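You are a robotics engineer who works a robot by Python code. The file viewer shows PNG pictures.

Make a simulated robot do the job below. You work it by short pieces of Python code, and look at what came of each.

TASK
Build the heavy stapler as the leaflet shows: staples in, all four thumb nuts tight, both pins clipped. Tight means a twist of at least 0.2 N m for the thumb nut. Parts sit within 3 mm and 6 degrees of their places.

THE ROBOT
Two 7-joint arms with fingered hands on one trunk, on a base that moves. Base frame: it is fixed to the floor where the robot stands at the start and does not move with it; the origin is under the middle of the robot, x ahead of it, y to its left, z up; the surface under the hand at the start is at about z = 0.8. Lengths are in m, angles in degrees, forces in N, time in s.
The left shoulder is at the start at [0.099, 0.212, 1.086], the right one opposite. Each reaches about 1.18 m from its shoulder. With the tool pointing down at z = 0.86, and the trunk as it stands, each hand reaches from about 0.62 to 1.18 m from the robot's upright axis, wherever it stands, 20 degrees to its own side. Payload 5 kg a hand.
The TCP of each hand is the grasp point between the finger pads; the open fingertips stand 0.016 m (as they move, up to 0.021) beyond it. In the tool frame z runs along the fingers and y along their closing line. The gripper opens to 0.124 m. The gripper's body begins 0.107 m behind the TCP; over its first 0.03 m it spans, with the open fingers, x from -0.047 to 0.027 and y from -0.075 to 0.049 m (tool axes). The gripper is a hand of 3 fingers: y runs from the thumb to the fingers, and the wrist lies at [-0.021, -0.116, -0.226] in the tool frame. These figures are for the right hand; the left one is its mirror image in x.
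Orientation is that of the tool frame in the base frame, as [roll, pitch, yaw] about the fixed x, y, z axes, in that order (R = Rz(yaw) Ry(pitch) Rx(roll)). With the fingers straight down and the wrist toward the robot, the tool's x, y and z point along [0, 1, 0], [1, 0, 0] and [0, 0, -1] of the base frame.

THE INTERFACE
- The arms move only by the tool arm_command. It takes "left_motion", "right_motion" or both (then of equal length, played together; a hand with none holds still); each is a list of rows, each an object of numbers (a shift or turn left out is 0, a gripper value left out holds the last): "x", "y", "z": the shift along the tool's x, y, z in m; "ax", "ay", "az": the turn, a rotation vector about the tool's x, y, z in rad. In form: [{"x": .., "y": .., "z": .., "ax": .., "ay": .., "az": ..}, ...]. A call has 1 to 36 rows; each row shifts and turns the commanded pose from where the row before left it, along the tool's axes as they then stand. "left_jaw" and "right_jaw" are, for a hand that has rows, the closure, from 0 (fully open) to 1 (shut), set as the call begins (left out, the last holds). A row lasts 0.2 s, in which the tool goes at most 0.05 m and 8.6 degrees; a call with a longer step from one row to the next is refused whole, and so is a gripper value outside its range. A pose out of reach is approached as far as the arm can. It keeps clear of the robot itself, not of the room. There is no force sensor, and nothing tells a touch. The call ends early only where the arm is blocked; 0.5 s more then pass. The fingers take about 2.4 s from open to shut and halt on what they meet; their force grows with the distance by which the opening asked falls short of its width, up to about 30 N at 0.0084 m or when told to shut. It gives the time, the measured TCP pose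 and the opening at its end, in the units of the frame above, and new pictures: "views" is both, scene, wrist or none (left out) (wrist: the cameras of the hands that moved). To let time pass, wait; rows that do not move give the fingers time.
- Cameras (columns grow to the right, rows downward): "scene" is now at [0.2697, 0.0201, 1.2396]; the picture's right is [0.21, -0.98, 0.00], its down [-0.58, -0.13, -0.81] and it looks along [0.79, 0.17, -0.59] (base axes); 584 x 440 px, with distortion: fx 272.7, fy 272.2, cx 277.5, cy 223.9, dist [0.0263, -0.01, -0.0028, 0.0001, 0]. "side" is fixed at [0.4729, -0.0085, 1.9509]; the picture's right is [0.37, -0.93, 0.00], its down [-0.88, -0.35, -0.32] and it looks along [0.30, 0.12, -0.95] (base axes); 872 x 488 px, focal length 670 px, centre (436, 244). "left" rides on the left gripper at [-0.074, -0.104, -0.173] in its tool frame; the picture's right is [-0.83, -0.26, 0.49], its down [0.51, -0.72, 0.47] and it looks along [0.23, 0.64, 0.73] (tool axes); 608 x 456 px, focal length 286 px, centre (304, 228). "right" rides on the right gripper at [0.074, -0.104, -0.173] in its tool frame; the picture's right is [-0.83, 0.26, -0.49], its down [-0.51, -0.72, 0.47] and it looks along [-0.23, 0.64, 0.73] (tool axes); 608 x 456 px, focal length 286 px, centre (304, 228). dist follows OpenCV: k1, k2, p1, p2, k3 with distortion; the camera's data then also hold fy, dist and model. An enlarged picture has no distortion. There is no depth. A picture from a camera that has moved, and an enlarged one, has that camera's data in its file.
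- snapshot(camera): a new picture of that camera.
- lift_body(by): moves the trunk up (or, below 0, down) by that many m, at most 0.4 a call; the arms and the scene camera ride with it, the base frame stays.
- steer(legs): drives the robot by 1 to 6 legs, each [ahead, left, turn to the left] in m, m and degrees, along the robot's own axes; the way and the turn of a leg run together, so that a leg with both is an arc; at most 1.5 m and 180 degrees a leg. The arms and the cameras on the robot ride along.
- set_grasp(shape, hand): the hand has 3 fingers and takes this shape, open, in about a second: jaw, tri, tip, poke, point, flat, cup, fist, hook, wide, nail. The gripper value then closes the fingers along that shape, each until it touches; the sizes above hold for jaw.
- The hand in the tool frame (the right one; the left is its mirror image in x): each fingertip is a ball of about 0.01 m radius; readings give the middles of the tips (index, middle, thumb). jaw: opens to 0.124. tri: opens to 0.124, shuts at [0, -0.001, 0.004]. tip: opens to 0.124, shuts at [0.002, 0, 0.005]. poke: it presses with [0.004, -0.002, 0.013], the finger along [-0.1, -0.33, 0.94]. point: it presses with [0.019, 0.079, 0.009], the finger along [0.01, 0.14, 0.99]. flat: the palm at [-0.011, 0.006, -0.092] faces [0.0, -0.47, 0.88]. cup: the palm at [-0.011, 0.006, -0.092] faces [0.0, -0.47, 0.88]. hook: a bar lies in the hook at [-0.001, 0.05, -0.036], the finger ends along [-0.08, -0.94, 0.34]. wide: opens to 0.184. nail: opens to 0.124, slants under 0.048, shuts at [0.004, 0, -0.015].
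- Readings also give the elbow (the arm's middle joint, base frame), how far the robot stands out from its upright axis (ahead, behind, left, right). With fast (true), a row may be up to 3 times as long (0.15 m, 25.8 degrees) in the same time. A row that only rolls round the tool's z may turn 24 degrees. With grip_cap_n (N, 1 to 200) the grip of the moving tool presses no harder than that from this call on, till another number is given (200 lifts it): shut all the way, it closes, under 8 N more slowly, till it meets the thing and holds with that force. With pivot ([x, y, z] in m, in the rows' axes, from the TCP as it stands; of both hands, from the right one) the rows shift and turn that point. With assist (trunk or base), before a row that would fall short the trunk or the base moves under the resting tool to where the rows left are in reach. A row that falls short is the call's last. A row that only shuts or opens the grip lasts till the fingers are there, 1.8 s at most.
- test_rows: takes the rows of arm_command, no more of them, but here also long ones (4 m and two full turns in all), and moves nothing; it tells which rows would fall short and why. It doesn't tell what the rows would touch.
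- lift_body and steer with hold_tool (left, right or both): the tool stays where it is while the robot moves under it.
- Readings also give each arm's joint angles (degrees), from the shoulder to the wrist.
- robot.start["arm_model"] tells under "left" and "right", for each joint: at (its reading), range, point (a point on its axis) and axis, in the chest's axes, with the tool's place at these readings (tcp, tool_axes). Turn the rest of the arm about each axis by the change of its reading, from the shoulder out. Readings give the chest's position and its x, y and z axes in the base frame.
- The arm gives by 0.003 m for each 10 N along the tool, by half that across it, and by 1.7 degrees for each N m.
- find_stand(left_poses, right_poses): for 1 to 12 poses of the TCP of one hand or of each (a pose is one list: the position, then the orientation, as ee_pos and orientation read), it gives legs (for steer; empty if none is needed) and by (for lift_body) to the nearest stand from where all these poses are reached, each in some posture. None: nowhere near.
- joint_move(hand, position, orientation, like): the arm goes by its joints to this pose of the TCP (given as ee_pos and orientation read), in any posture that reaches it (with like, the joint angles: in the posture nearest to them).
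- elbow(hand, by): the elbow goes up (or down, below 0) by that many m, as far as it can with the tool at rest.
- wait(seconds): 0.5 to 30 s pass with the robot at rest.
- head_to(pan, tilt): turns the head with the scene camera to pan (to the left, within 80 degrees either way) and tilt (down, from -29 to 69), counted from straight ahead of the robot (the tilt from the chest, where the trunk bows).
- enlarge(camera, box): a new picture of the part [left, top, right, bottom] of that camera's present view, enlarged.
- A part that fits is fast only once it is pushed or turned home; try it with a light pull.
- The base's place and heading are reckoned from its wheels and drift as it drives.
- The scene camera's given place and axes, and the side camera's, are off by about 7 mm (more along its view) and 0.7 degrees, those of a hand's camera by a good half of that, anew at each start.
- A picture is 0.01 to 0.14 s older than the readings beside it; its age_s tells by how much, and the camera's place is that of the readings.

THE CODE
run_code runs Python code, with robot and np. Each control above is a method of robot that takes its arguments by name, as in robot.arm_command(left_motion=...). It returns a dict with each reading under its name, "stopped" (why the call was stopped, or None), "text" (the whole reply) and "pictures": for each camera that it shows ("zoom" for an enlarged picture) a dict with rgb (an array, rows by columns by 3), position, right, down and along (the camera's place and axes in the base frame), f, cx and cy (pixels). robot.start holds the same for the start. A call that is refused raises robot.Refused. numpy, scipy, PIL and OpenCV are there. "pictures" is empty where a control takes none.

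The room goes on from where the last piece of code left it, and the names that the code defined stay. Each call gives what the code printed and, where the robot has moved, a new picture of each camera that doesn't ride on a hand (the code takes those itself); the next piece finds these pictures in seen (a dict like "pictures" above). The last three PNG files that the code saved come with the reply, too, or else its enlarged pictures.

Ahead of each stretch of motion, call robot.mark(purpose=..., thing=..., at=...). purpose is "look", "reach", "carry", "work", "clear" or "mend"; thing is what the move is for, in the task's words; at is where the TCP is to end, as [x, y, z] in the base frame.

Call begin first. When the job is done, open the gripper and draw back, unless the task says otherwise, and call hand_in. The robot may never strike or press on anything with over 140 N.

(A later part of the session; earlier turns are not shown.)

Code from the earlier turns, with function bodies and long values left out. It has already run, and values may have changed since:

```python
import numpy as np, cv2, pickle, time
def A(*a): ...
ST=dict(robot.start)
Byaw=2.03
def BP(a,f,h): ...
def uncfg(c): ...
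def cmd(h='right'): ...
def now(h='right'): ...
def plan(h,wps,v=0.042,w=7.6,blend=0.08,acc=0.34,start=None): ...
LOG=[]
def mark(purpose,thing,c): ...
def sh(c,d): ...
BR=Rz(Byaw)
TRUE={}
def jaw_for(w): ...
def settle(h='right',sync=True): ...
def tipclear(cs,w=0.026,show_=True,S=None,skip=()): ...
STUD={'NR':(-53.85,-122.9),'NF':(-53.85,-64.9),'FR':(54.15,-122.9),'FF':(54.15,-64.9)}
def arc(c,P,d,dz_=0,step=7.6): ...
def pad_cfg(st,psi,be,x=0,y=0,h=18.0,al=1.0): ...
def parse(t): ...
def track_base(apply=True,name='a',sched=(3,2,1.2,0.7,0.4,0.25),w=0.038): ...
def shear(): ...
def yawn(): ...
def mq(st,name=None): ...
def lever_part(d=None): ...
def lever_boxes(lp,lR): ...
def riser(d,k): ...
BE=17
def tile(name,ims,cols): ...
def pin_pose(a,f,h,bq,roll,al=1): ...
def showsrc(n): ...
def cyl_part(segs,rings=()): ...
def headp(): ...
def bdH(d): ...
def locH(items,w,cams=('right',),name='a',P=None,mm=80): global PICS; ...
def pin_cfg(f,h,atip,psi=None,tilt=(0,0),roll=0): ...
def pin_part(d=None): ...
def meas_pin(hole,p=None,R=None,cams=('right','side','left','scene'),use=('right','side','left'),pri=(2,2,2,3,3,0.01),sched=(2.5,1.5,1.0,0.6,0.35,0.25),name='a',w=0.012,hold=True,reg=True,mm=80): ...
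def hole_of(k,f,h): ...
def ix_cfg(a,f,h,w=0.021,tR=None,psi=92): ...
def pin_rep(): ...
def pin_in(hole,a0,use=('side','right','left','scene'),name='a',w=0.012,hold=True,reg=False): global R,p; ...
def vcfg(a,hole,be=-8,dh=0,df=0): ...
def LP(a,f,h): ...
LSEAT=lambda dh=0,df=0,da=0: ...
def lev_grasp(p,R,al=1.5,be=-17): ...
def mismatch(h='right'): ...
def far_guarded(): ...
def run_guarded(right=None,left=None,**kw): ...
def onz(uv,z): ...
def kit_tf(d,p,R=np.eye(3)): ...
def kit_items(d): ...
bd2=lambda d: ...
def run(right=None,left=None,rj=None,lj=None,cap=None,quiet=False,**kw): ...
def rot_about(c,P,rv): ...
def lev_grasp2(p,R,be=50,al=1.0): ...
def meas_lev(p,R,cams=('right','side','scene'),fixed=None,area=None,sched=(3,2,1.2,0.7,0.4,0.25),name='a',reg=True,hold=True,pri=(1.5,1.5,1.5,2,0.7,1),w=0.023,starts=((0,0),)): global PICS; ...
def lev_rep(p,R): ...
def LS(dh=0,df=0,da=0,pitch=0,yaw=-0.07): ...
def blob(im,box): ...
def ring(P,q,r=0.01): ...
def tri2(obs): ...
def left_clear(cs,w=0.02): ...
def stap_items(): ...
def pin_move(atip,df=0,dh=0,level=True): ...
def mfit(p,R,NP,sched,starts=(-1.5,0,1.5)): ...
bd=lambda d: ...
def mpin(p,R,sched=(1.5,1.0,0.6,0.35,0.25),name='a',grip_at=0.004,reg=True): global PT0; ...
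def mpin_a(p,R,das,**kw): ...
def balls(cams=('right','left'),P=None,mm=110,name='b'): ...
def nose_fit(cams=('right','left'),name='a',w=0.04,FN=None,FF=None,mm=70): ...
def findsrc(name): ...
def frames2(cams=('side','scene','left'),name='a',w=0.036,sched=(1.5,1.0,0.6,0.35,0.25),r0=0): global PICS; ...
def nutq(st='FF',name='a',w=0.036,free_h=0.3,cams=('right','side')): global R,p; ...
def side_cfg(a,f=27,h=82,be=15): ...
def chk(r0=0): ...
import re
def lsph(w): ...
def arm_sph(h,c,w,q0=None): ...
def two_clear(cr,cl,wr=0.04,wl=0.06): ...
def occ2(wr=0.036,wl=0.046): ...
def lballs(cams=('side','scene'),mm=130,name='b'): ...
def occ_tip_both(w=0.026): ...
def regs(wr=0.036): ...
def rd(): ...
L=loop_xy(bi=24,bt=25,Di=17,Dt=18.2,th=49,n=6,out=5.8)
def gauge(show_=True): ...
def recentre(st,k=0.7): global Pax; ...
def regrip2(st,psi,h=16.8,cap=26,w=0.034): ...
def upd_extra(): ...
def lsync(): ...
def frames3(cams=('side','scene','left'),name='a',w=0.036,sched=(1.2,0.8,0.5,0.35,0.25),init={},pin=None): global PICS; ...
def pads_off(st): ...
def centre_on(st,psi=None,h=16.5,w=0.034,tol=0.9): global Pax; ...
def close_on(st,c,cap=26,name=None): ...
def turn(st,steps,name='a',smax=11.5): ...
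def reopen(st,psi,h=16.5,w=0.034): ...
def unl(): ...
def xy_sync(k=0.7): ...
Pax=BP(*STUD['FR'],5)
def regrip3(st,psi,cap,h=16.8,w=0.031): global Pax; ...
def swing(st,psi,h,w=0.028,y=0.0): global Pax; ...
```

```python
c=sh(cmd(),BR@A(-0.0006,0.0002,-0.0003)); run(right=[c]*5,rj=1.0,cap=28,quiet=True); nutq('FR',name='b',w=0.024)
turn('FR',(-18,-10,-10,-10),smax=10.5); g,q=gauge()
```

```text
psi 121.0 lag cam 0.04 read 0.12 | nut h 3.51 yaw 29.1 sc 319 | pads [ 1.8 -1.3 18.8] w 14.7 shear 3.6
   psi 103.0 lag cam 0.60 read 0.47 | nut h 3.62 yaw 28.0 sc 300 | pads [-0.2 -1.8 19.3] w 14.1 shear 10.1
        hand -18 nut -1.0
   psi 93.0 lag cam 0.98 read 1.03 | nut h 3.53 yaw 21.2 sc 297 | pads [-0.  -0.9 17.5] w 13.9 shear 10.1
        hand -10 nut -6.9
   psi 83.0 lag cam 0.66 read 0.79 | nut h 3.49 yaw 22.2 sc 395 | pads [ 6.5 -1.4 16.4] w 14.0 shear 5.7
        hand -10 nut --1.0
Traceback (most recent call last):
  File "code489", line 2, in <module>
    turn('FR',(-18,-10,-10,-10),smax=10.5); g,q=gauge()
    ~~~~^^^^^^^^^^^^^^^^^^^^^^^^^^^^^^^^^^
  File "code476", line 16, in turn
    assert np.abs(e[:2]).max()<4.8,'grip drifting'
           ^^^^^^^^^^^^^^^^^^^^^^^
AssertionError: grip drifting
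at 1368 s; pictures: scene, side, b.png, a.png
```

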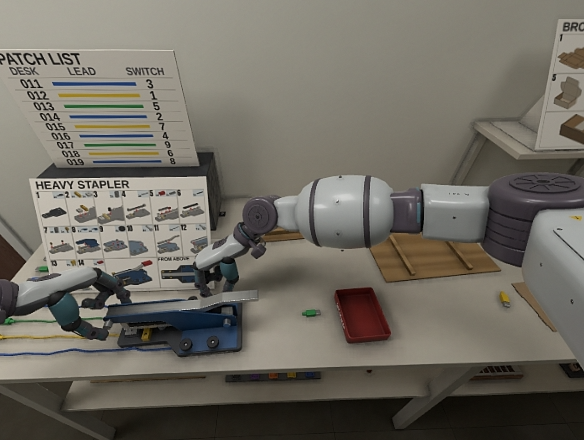

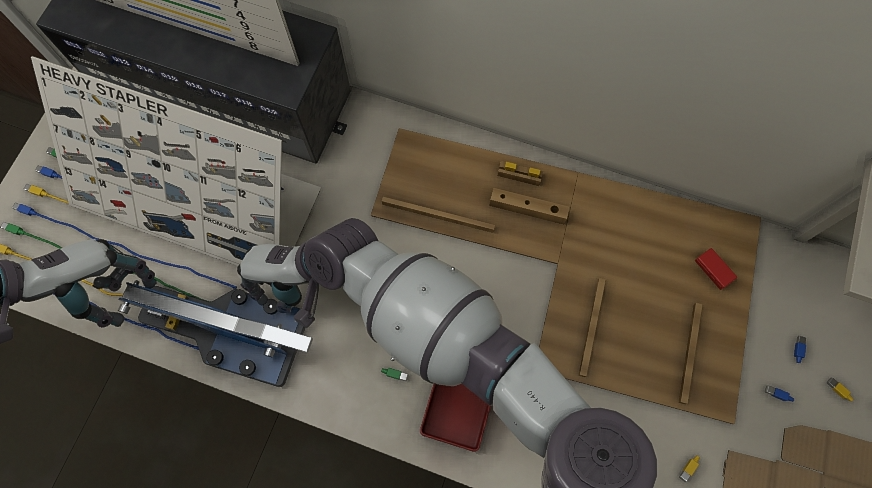

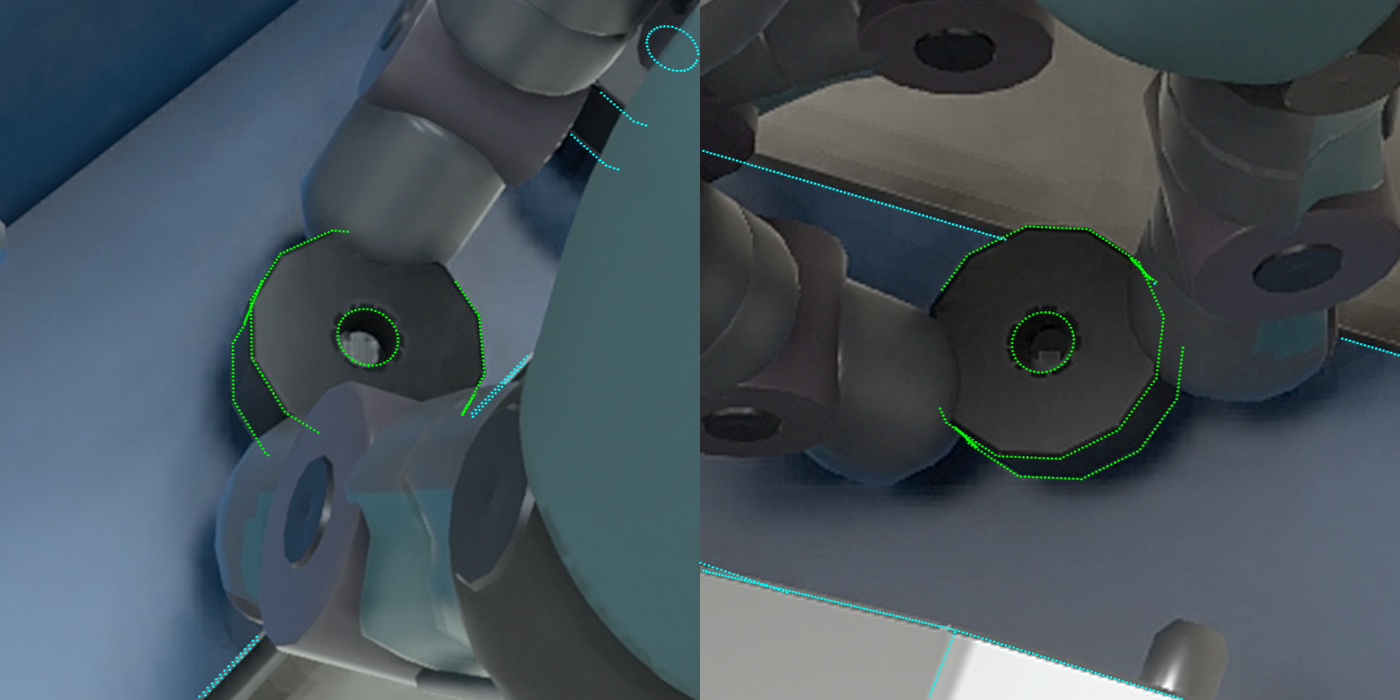

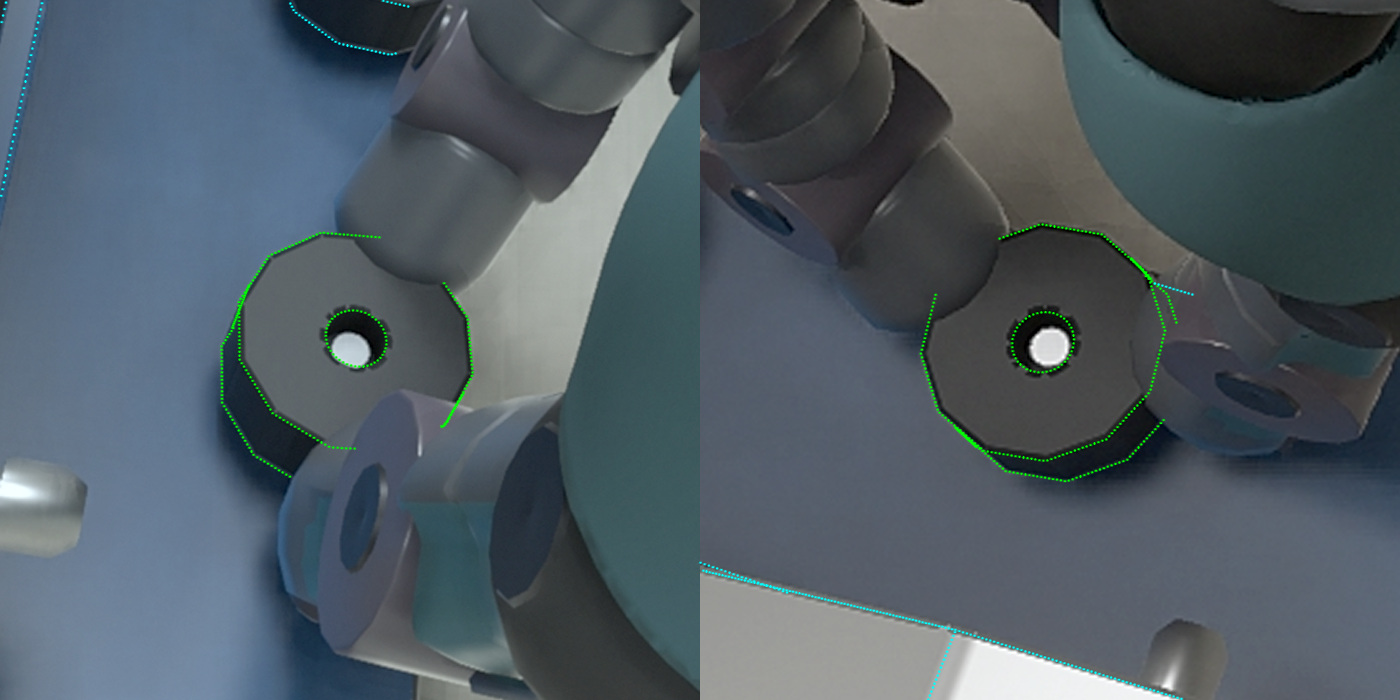

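```python
c0=cmd(); c1=sh(c0,BR@A(0.003,0,0.028)); c1[3]=88; gF=pad_cfg('FF',116,BE,0,0,h=18.2); c2=sh(gF,BR@A(0.003,-0.003,0.027)); c2[3]=113
cs=[c0]*2+plan('right',[c1,c2,gF],v=[0.012,0.02,0.008],blend=[0.012,0.012])+[gF]
bb=tipclear(cs[3:],0.031,show_=False,skip=('nutA','nutD')); print({k:v for k,v in bb.items() if v[0]<30},len(cs),two_clear(cs,[cmd('left')],0.035,0.054))
mark('mend','thumb nut',gF); run(right=cs,rj=jaw_for(0.031),cap=8)
TRUE['right']=uncfg(cmd()); o=track_base(apply=False,name=None)
CUR='nutD'; nutq('FF',name='a',w=0.031); g,q=gauge()
```

```text
{'plates': (12.8, 'ix dip', 10), 'leaflet': (3.1, 'wrist', 9), 'flange': (3.9, 'th tip', 10), 'lever': (16.6, 'ix pip', 9), 'pin2': (13.3, 'th tip', 0)} 14 (0.055, 'ix pip', 'ix dip', 9)
right at [0.6191 0.4045 0.8358] [115.6   1.   16.5] err mm/deg [ 0.8 -1.1 -1.2 -0.4  0.  -0.5] w 0.0341 q [100   9 -96  76 119 -66 -54] elb [ 0.56 -0.06  1.14] t 1371.7
  n 3406 inl 0.65 {'x': '-0.32~0.03', 'y': '0.07~0.04', 'r': '0.02~0.01'}
  cams [[0.0, -0.0, -0.0, -0.0, -0.0, 0.0]]
   score (np.float32(1438.7496), np.int64(2326))
   psi 116.0 lag cam -0.17 read -0.37 | nut h 3.82 yaw 16.5 sc 464 | pads [ 1.7  0.7 17.4] w 34.1 shear 0.6
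   gauge near-inner/far-outer: nose -10.12 14.02 | mid -12.65 14.40 | back -12.38 14.70
at 1372 s; pictures: scene, side, a.png
```

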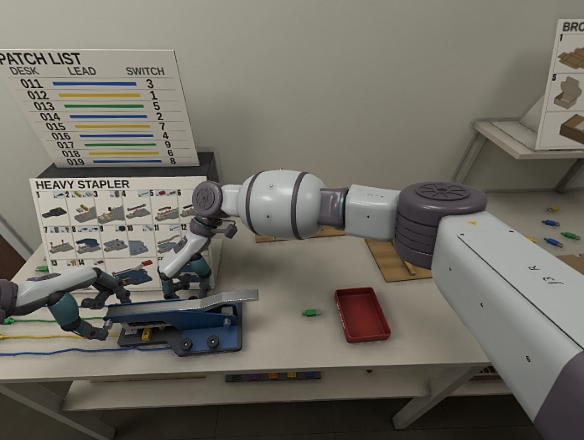

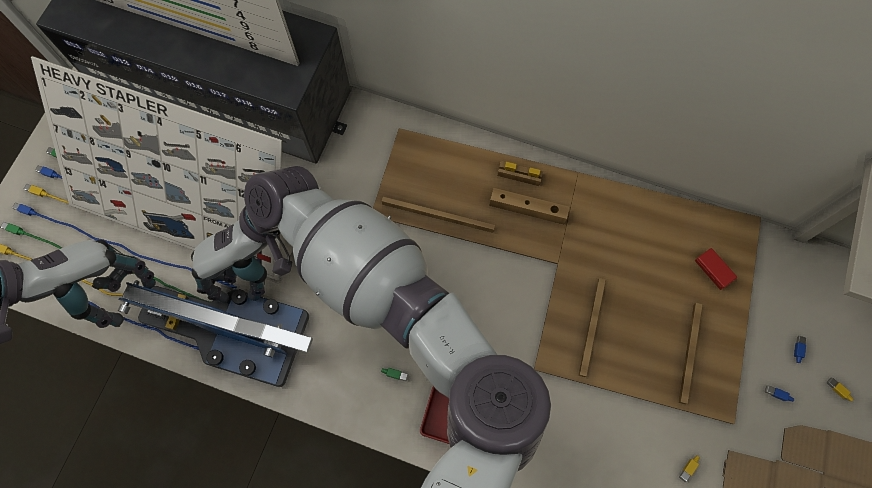

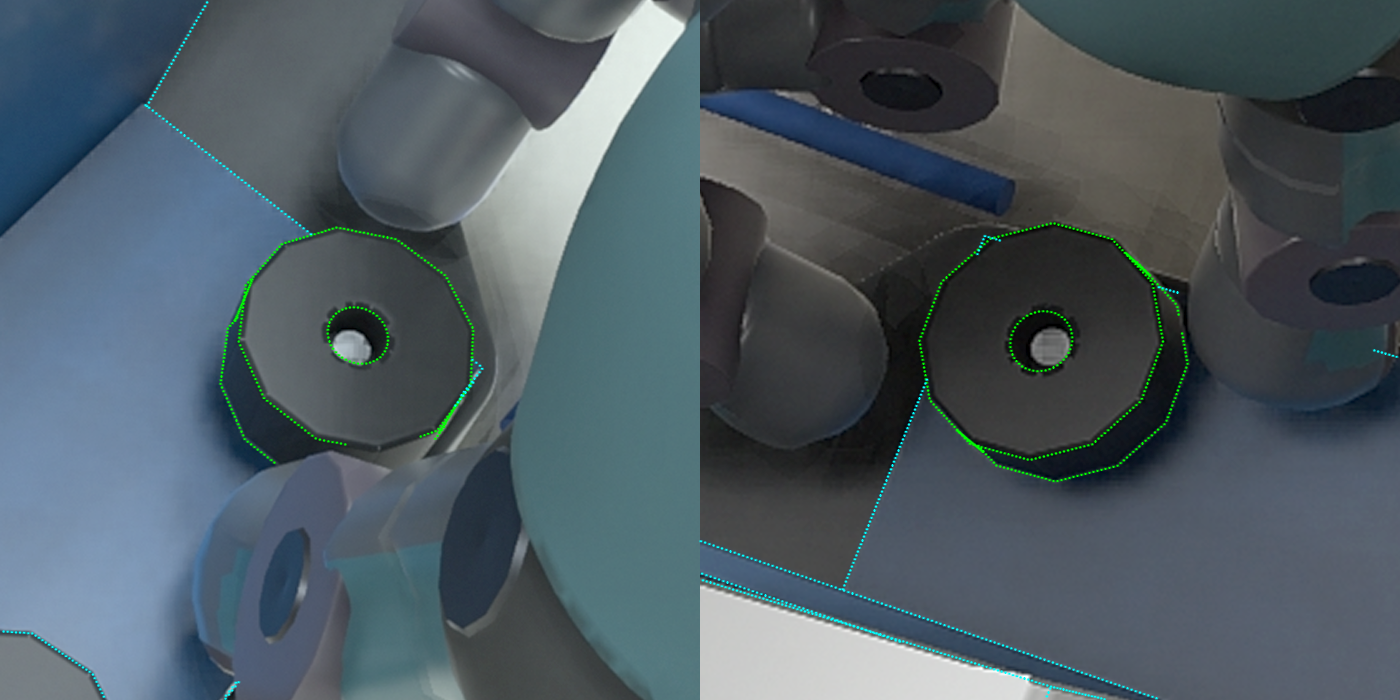

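```python
for ps in(116,112,108): print(ps,tipclear([pad_cfg('FF',ps,BE,0,0,h=19)],0.03,show_=False)['leaflet'])
xy_sync(0.8); PL=Byaw+88
cs=plan('right',[pad_cfg('FF',PL,BE,0,0,h=18.4)],v=0.01)+[pad_cfg('FF',PL,BE,x,y,h=18.4) for x,y in [(10,0),(19,0)]+L*2]
bb=tipclear(cs,0.029,show_=False,skip=('nutD',)); print({k:v for k,v in bb.items() if v[0]<30})
e=pad_cfg('FF',111,BE,0,0,h=17.6); cs+=[pad_cfg('FF',PL+2,BE,11,0,h=18.4),pad_cfg('FF',PL+7,BE,3,0,h=18.2),pad_cfg('FF',PL+13,BE,0,0,h=17.9),e,e]
mark('mend','thumb nut',e); run(right=cs,rj=jaw_for(0.029),cap=6); nutq('FF',name='a',w=0.029,free_h=0.5); g,q=gauge()
```

```text
116 (3.5, 'wrist', 0)
112 (12.0, 'wrist', 0)
108 (21.1, 'wrist', 0)
{'plates': (8.5, 'th tip', 25), 'leaflet': (4.7, 'wrist', 0), 'flange': (3.8, 'th tip', 0), 'nutA': (-2.5, 'th tip', 32), 'lever': (15.9, 'ix pip', 43), 'handle': (21.6, 'thenar', 25), 'pin2': (28.2, 'th ip', 27)}
right at [0.6161 0.4041 0.8367] [110.7   1.2  16.7] err mm/deg [-2.3 -1.2  0.4 -0.3  0.2 -0.3] w 0.0294 q [100  11 -96  79 118 -62 -50] elb [ 0.55 -0.07  1.14] t 1382.2
   psi 111.0 lag cam -0.15 read -0.33 | nut h 3.66 yaw 25.7 sc 465 | pads [-0.6  0.2 17.7] w 29.4 shear 1.3
   gauge near-inner/far-outer: nose -10.13 14.15 | mid -12.66 14.49 | back -12.40 14.76
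at 1382 s; pictures: scene, side, a.png
```

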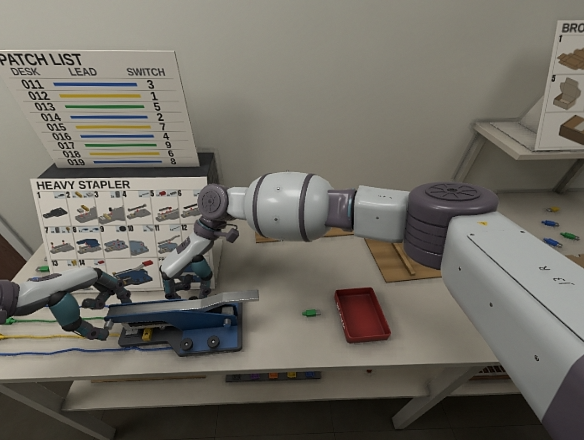

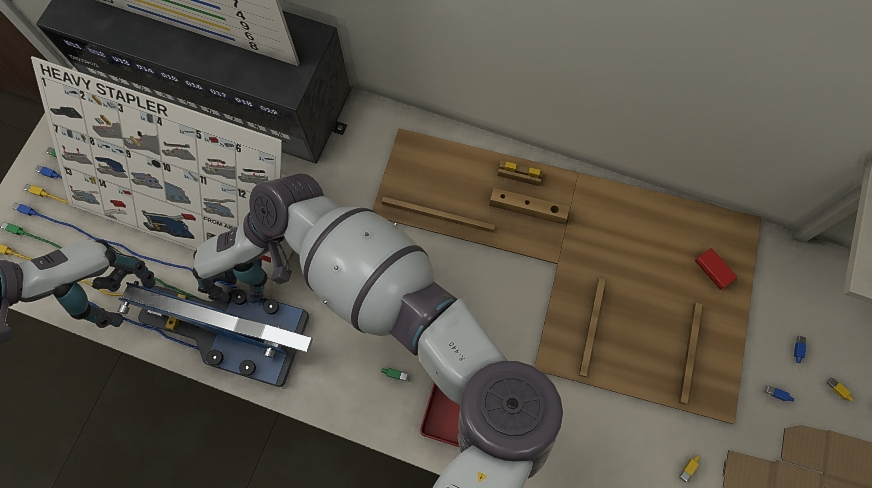

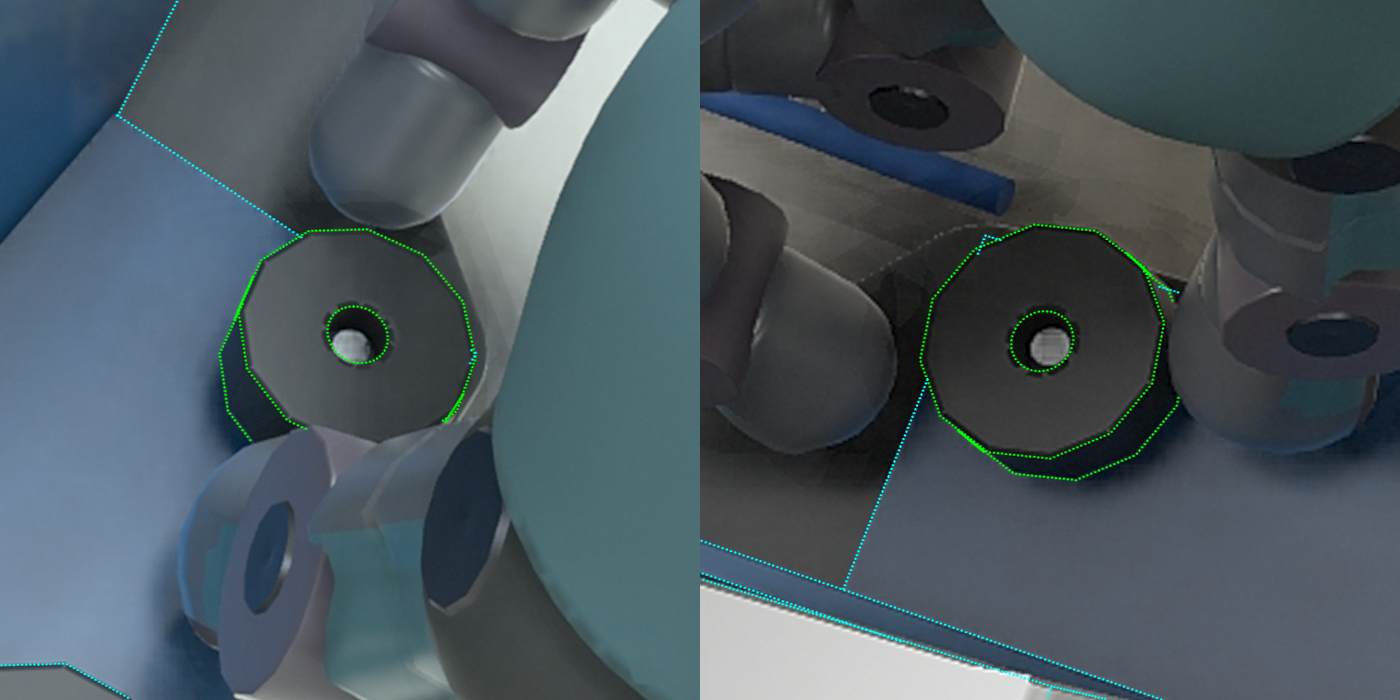

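```python
xy_sync(0.8); Pax=BP(*STUD['FF'],5); c=pad_cfg('FF',111,BE,0,0,h=17.0); run(right=[c]*4,rj=1.0,cap=20,quiet=True); nutq('FF',name='b',w=0.024)
assert np.abs(pads_off('FF')[:2]).max()<3
turn('FF',(-16,-16,-15),smax=10.5); g,q=gauge()
```

```text
psi 111.0 lag cam -0.20 read -0.27 | nut h 3.56 yaw 26.0 sc 358 | pads [-0.7 -0.7 17.1] w 19.2 shear 4.0
   psi 95.0 lag cam 0.09 read 0.09 | nut h 3.42 yaw 11.8 sc 352 | pads [-0.8 -0.5 16.9] w 19.0 shear 4.0
        hand -16 nut -14.2
   psi 79.0 lag cam 0.22 read 0.16 | nut h 3.46 yaw 27.7 sc 257 | pads [-1.2 -0.1 16.5] w 18.8 shear 4.0
        hand -16 nut -14.1
   psi 64.0 lag cam -0.22 read -0.08 | nut h 3.51 yaw 20.3 sc 140 | pads [-2.3  1.5 15.3] w 18.7 shear 0.7
        hand -15 nut -7.4
   gauge near-inner/far-outer: nose -10.14 14.14 | mid -12.67 14.48 | back -12.40 14.75
at 1388 s; pictures: scene, side, b.png, a.png
```

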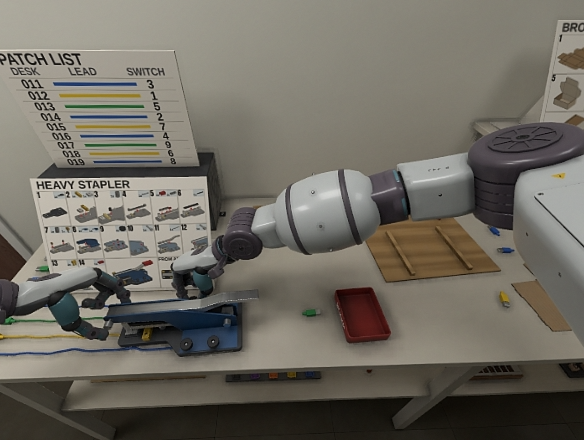

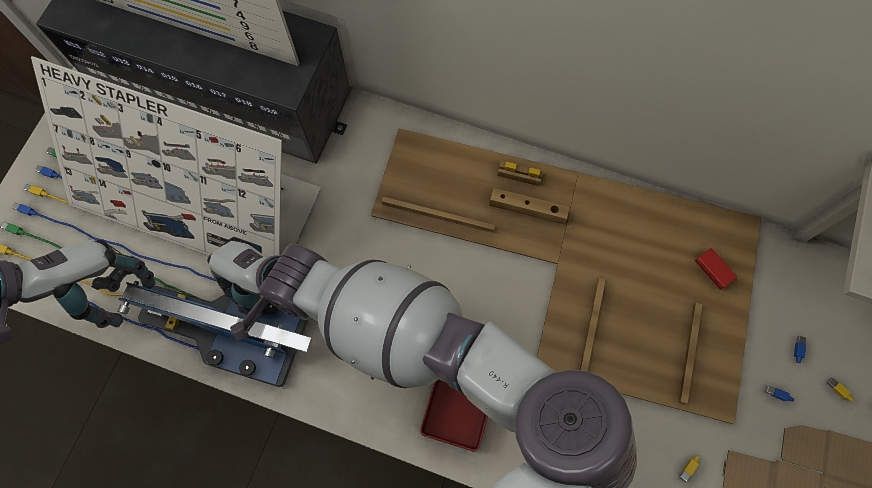

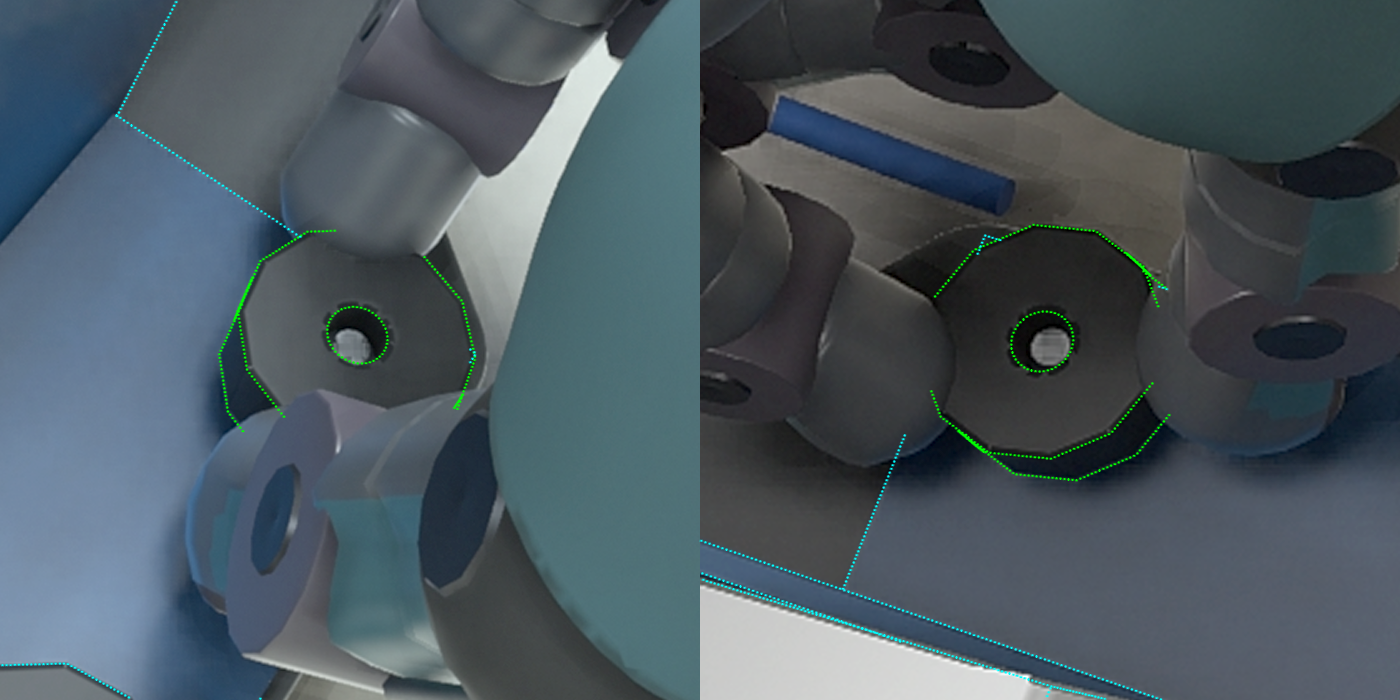

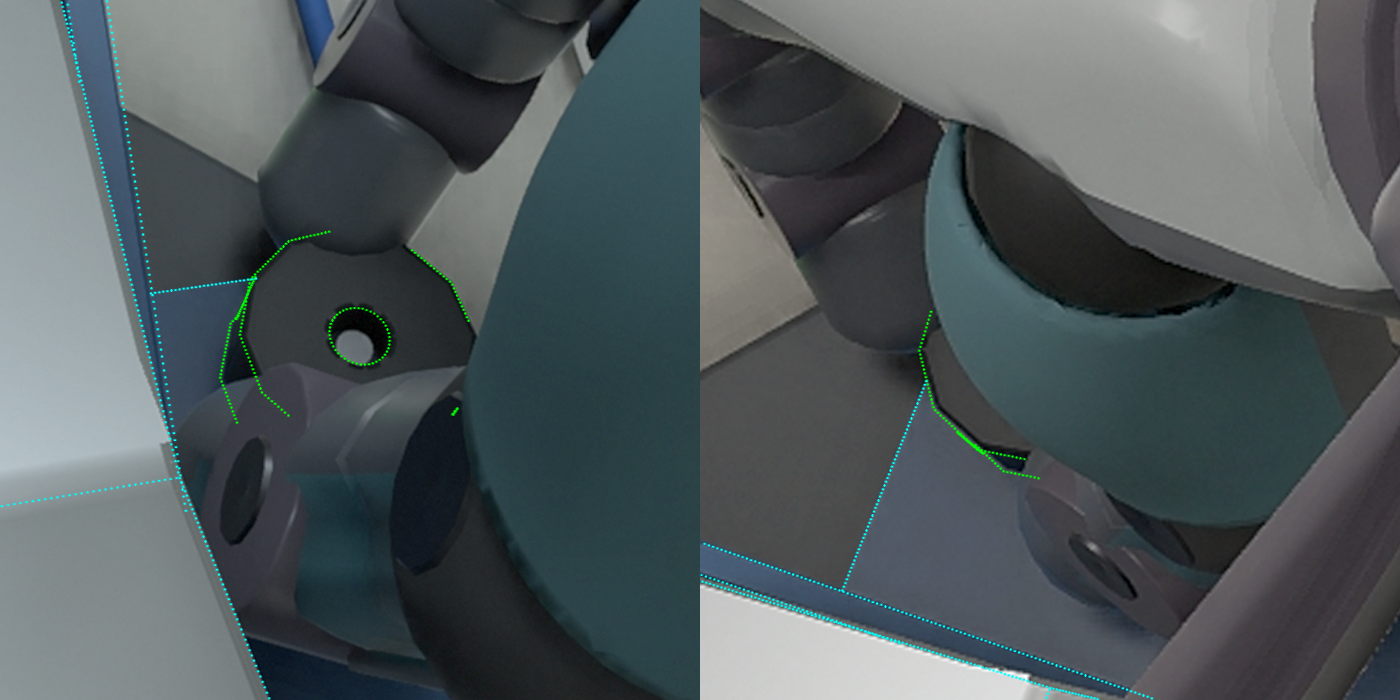

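```python
def stroke3(st,psi,cap,steps,h=16.9,smax=10.5):
    swing(st,psi,h+0.3,w=0.029); e=pads_off(st); assert np.abs(e[:2]).max()<4,'off centre'
    xy_sync(0.8); c=pad_cfg(st,psi,BE,0,0,h=h); run(right=[c]*4,rj=1.0,cap=cap,quiet=True); nutq(st,name='b',w=0.024)
    assert np.abs(pads_off(st)[:2]).max()<3,'bad grip'
    turn(st,steps,smax=smax); gauge()
stroke3('FF',111,24,(-22,-22))
```

```text
psi 111.0 lag cam 0.04 read -0.09 | nut h 3.52 yaw 20.6 sc 460 | pads [-0.1 -0.3 17.6] w 29.4 shear 0.8
       [[1.2, 24.6, 4.6], [-13.4, -4.0, -57.1], [0.4, -26.4, 4.0]]
   psi 111.0 lag cam -0.07 read -0.20 | nut h 3.55 yaw 24.9 sc 371 | pads [ 0.  -1.1 17.2] w 21.0 shear 1.7
   psi 89.0 lag cam 0.06 read -0.08 | nut h 3.37 yaw 21.3 sc 276 | pads [-1.5 -1.  17.2] w 20.3 shear 7.3
        hand -22 nut -3.7
   psi 67.0 lag cam 0.27 read 0.32 | nut h 3.40 yaw 5.9 sc 222 | pads [-0.5 -0.9 16.7] w 19.9 shear 5.0
        hand -22 nut -15.4
   gauge near-inner/far-outer: nose -10.12 14.14 | mid -12.67 14.49 | back -12.39 14.74
at 1395 s; pictures: scene, side, b.png, a.png
```

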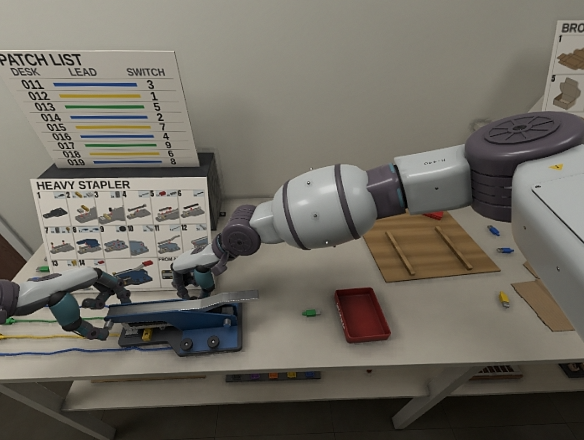

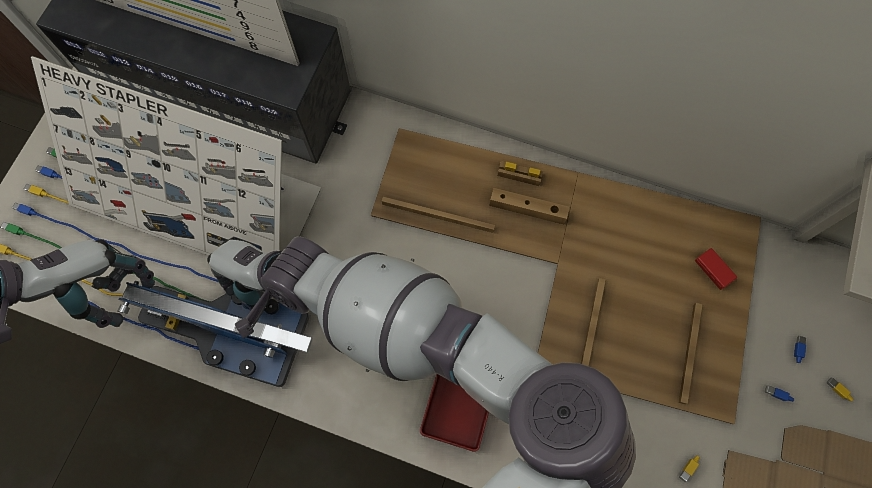

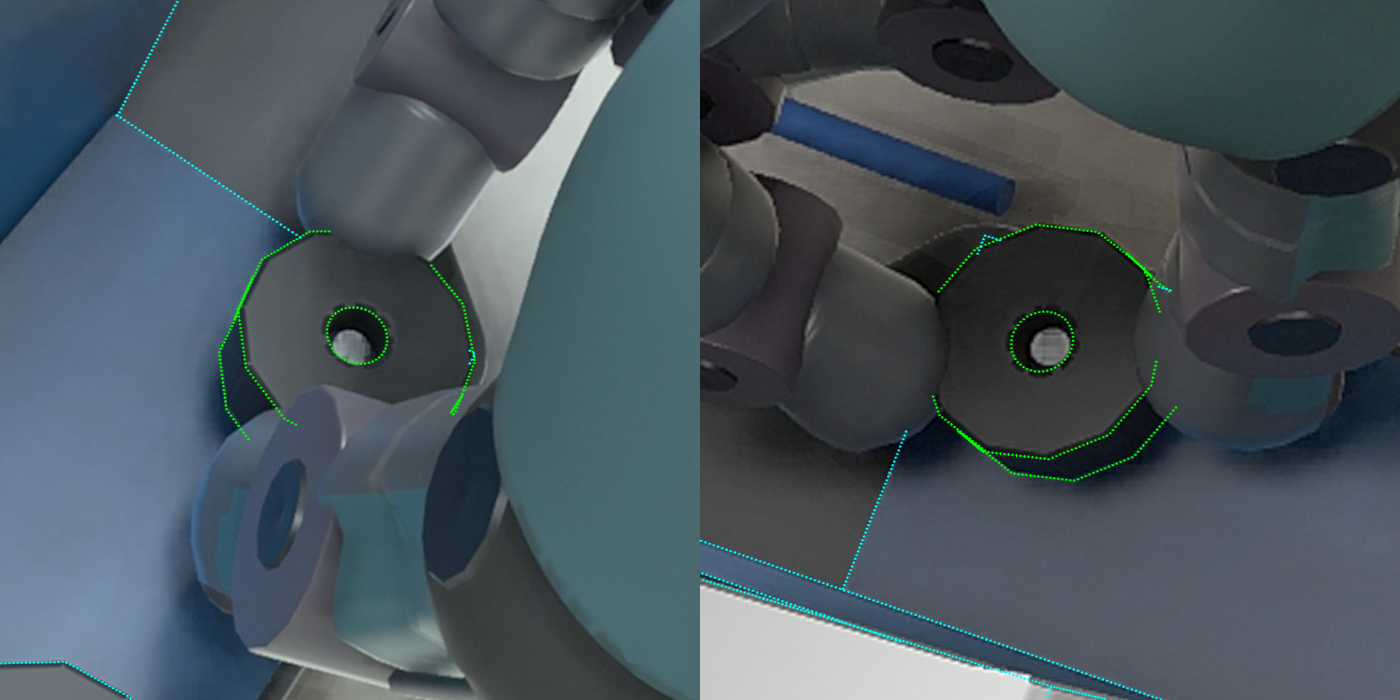

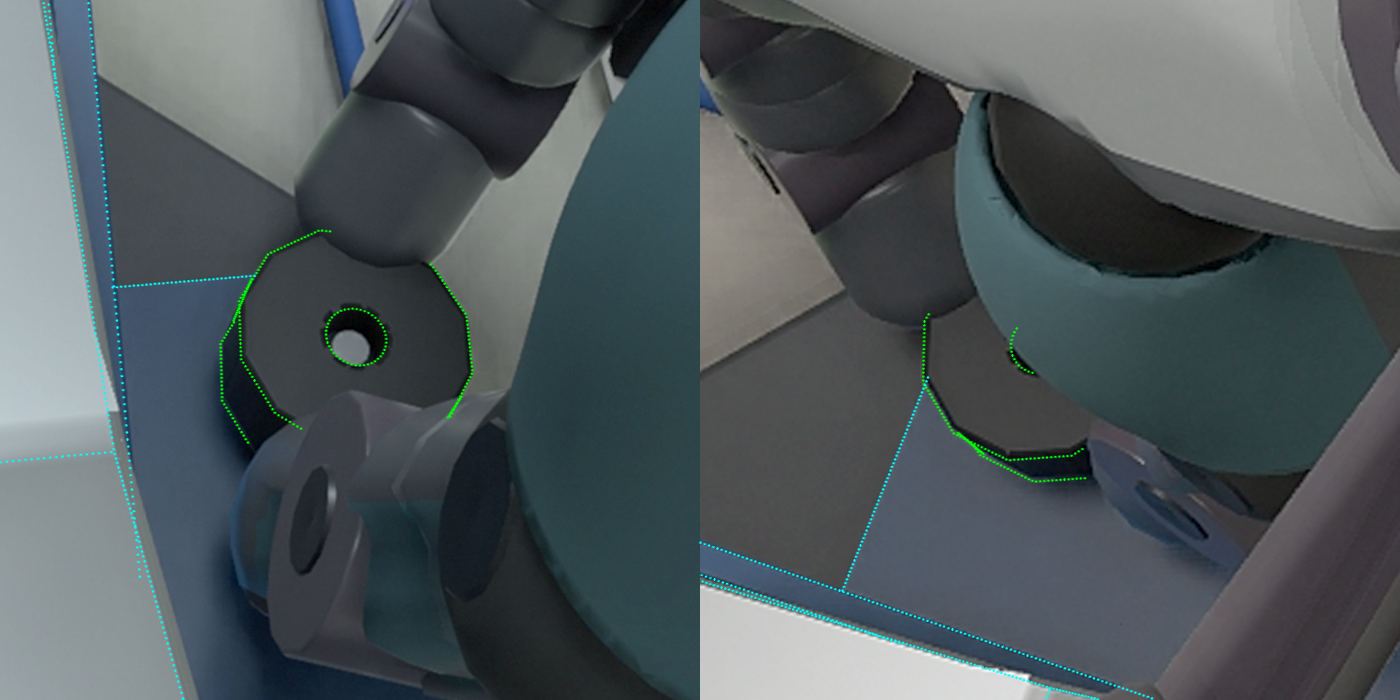

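```python
stroke3('FF',111,28,(-20,-12,-12),h=16.2)
```

```text
psi 111.0 lag cam 0.05 read -0.20 | nut h 3.62 yaw 4.6 sc 442 | pads [-0.  -0.3 17.7] w 31.0 shear 0.5
       [[2.1, 24.2, 4.7], [-12.6, -3.8, -57.2], [1.6, -24.8, 2.3]]
   psi 111.0 lag cam 0.14 read 0.13 | nut h 3.56 yaw 4.9 sc 346 | pads [ 0.1 -0.7 17.3] w 19.8 shear 1.8
   psi 91.0 lag cam 0.41 read 0.45 | nut h 3.39 yaw 25.1 sc 297 | pads [-1.3 -0.7 17.2] w 19.1 shear 6.7
        hand -20 nut -9.8
   psi 79.0 lag cam 0.59 read 0.63 | nut h 3.47 yaw 12.5 sc 266 | pads [-0.8 -0.5 16.9] w 19.1 shear 5.7
        hand -12 nut -12.5
   psi 67.0 lag cam 0.19 read 0.35 | nut h 3.71 yaw 24.6 sc 195 | pads [ 1.  -0.8 15.1] w 18.9 shear 5.1
        hand -12 nut -17.9
   gauge near-inner/far-outer: nose -10.14 14.14 | mid -12.66 14.48 | back -12.39 14.74
at 1404 s; pictures: scene, side, b.png, a.png
```

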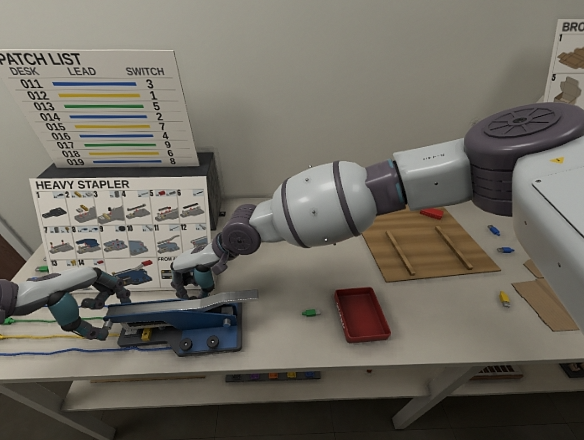

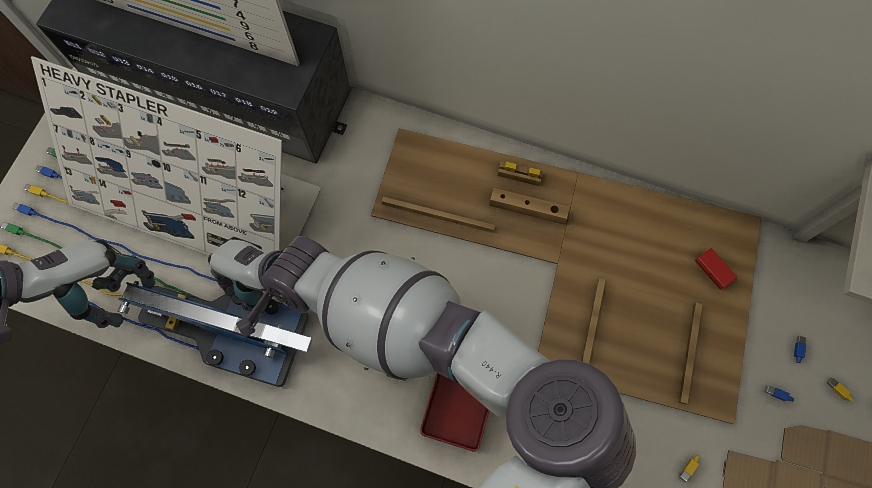

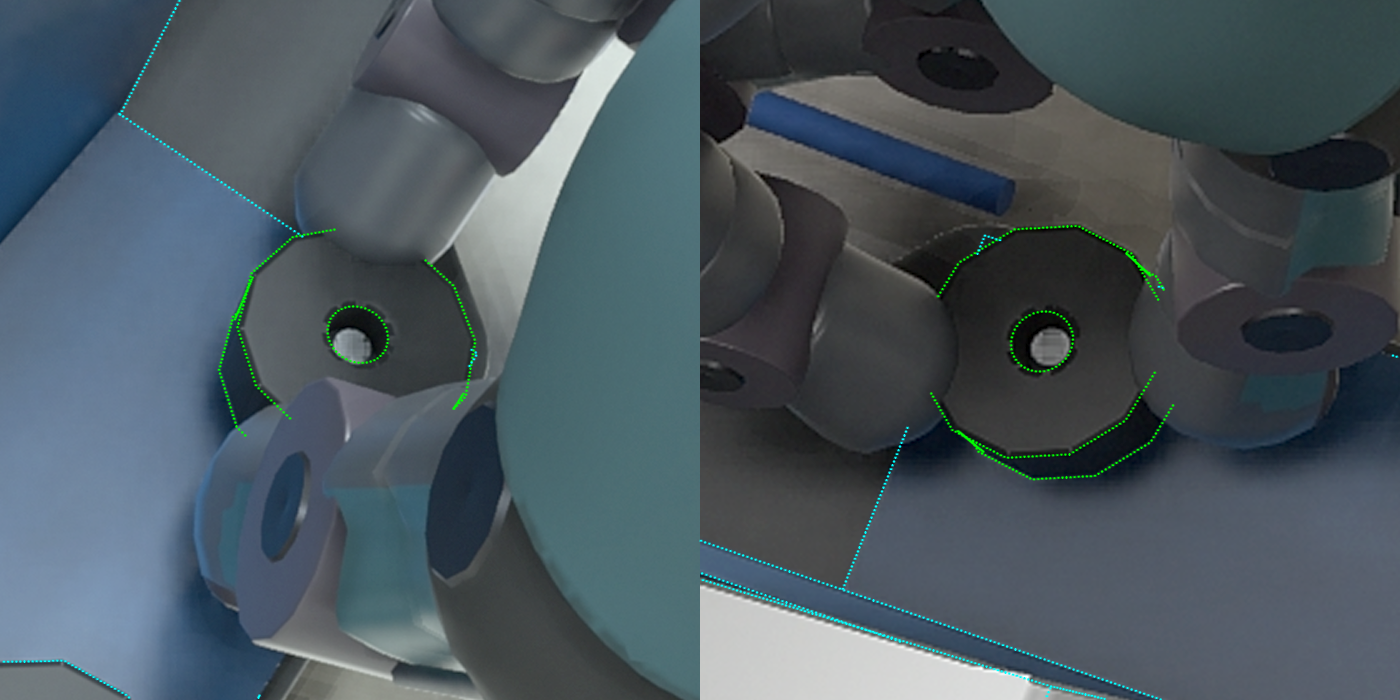

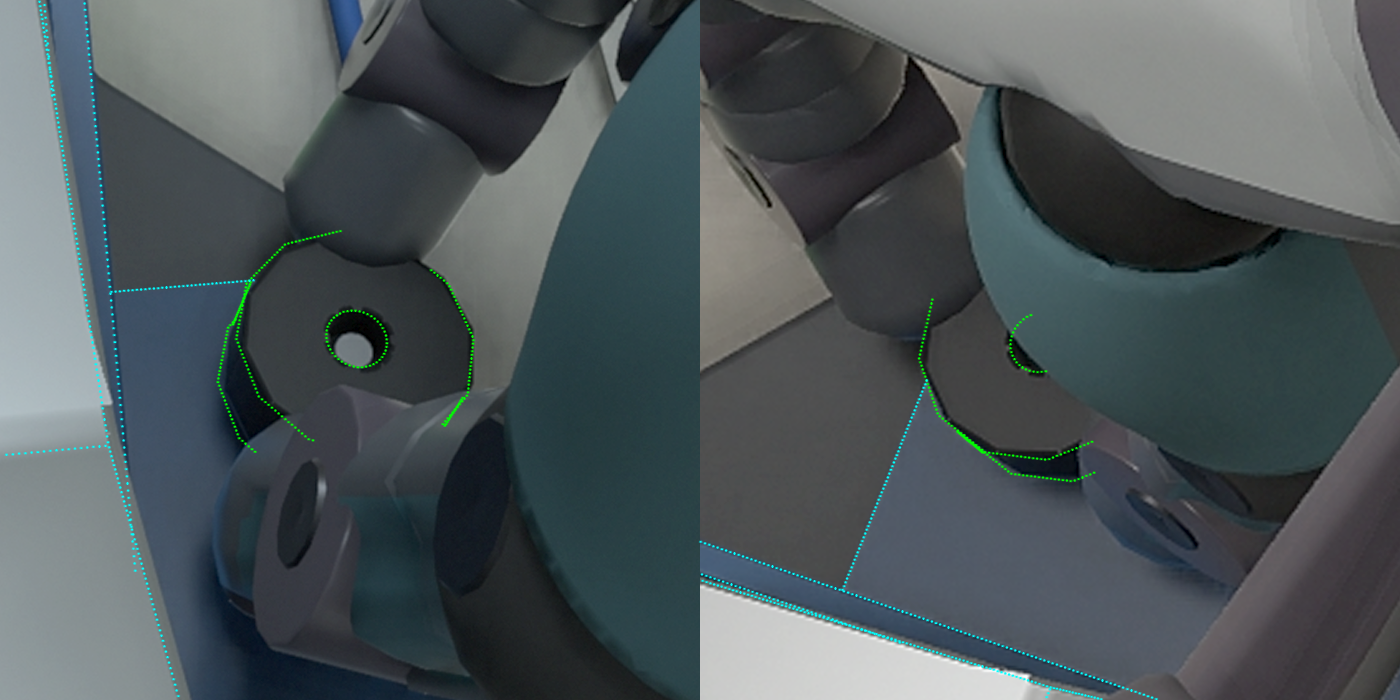

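```python
stroke3('FF',111,28,(-20,-12,-12),h=16.2)
```

```text
psi 111.0 lag cam -0.31 read -0.50 | nut h 3.55 yaw 29.0 sc 425 | pads [-0.2  0.2 17.7] w 27.7 shear 2.9
       [[2.4, 24.4, 4.5], [-12.7, -4.9, -57.4], [-0.5, -24.6, 4.0]]
   psi 111.0 lag cam -0.24 read -0.34 | nut h 3.52 yaw 1.2 sc 301 | pads [-2.3 -1.8 17.4] w 17.4 shear 8.2
   psi 91.0 lag cam 0.42 read 0.31 | nut h 3.41 yaw 29.3 sc 199 | pads [-4.9 -2.1 16.1] w 17.4 shear 7.7
        hand -20 nut -1.8
Traceback (most recent call last):
  File "code495", line 1, in <module>
    stroke3('FF',111,28,(-20,-12,-12),h=16.2)
    ~~~~~~~^^^^^^^^^^^^^^^^^^^^^^^^^^^^^^^^^^
  File "code493", line 5, in stroke3
    turn(st,steps,smax=smax); gauge()
    ~~~~^^^^^^^^^^^^^^^^^^^^
  File "code476", line 16, in turn
    assert np.abs(e[:2]).max()<4.8,'grip drifting'
           ^^^^^^^^^^^^^^^^^^^^^^^
AssertionError: grip drifting
at 1410 s; pictures: scene, side, b.png, a.png
```

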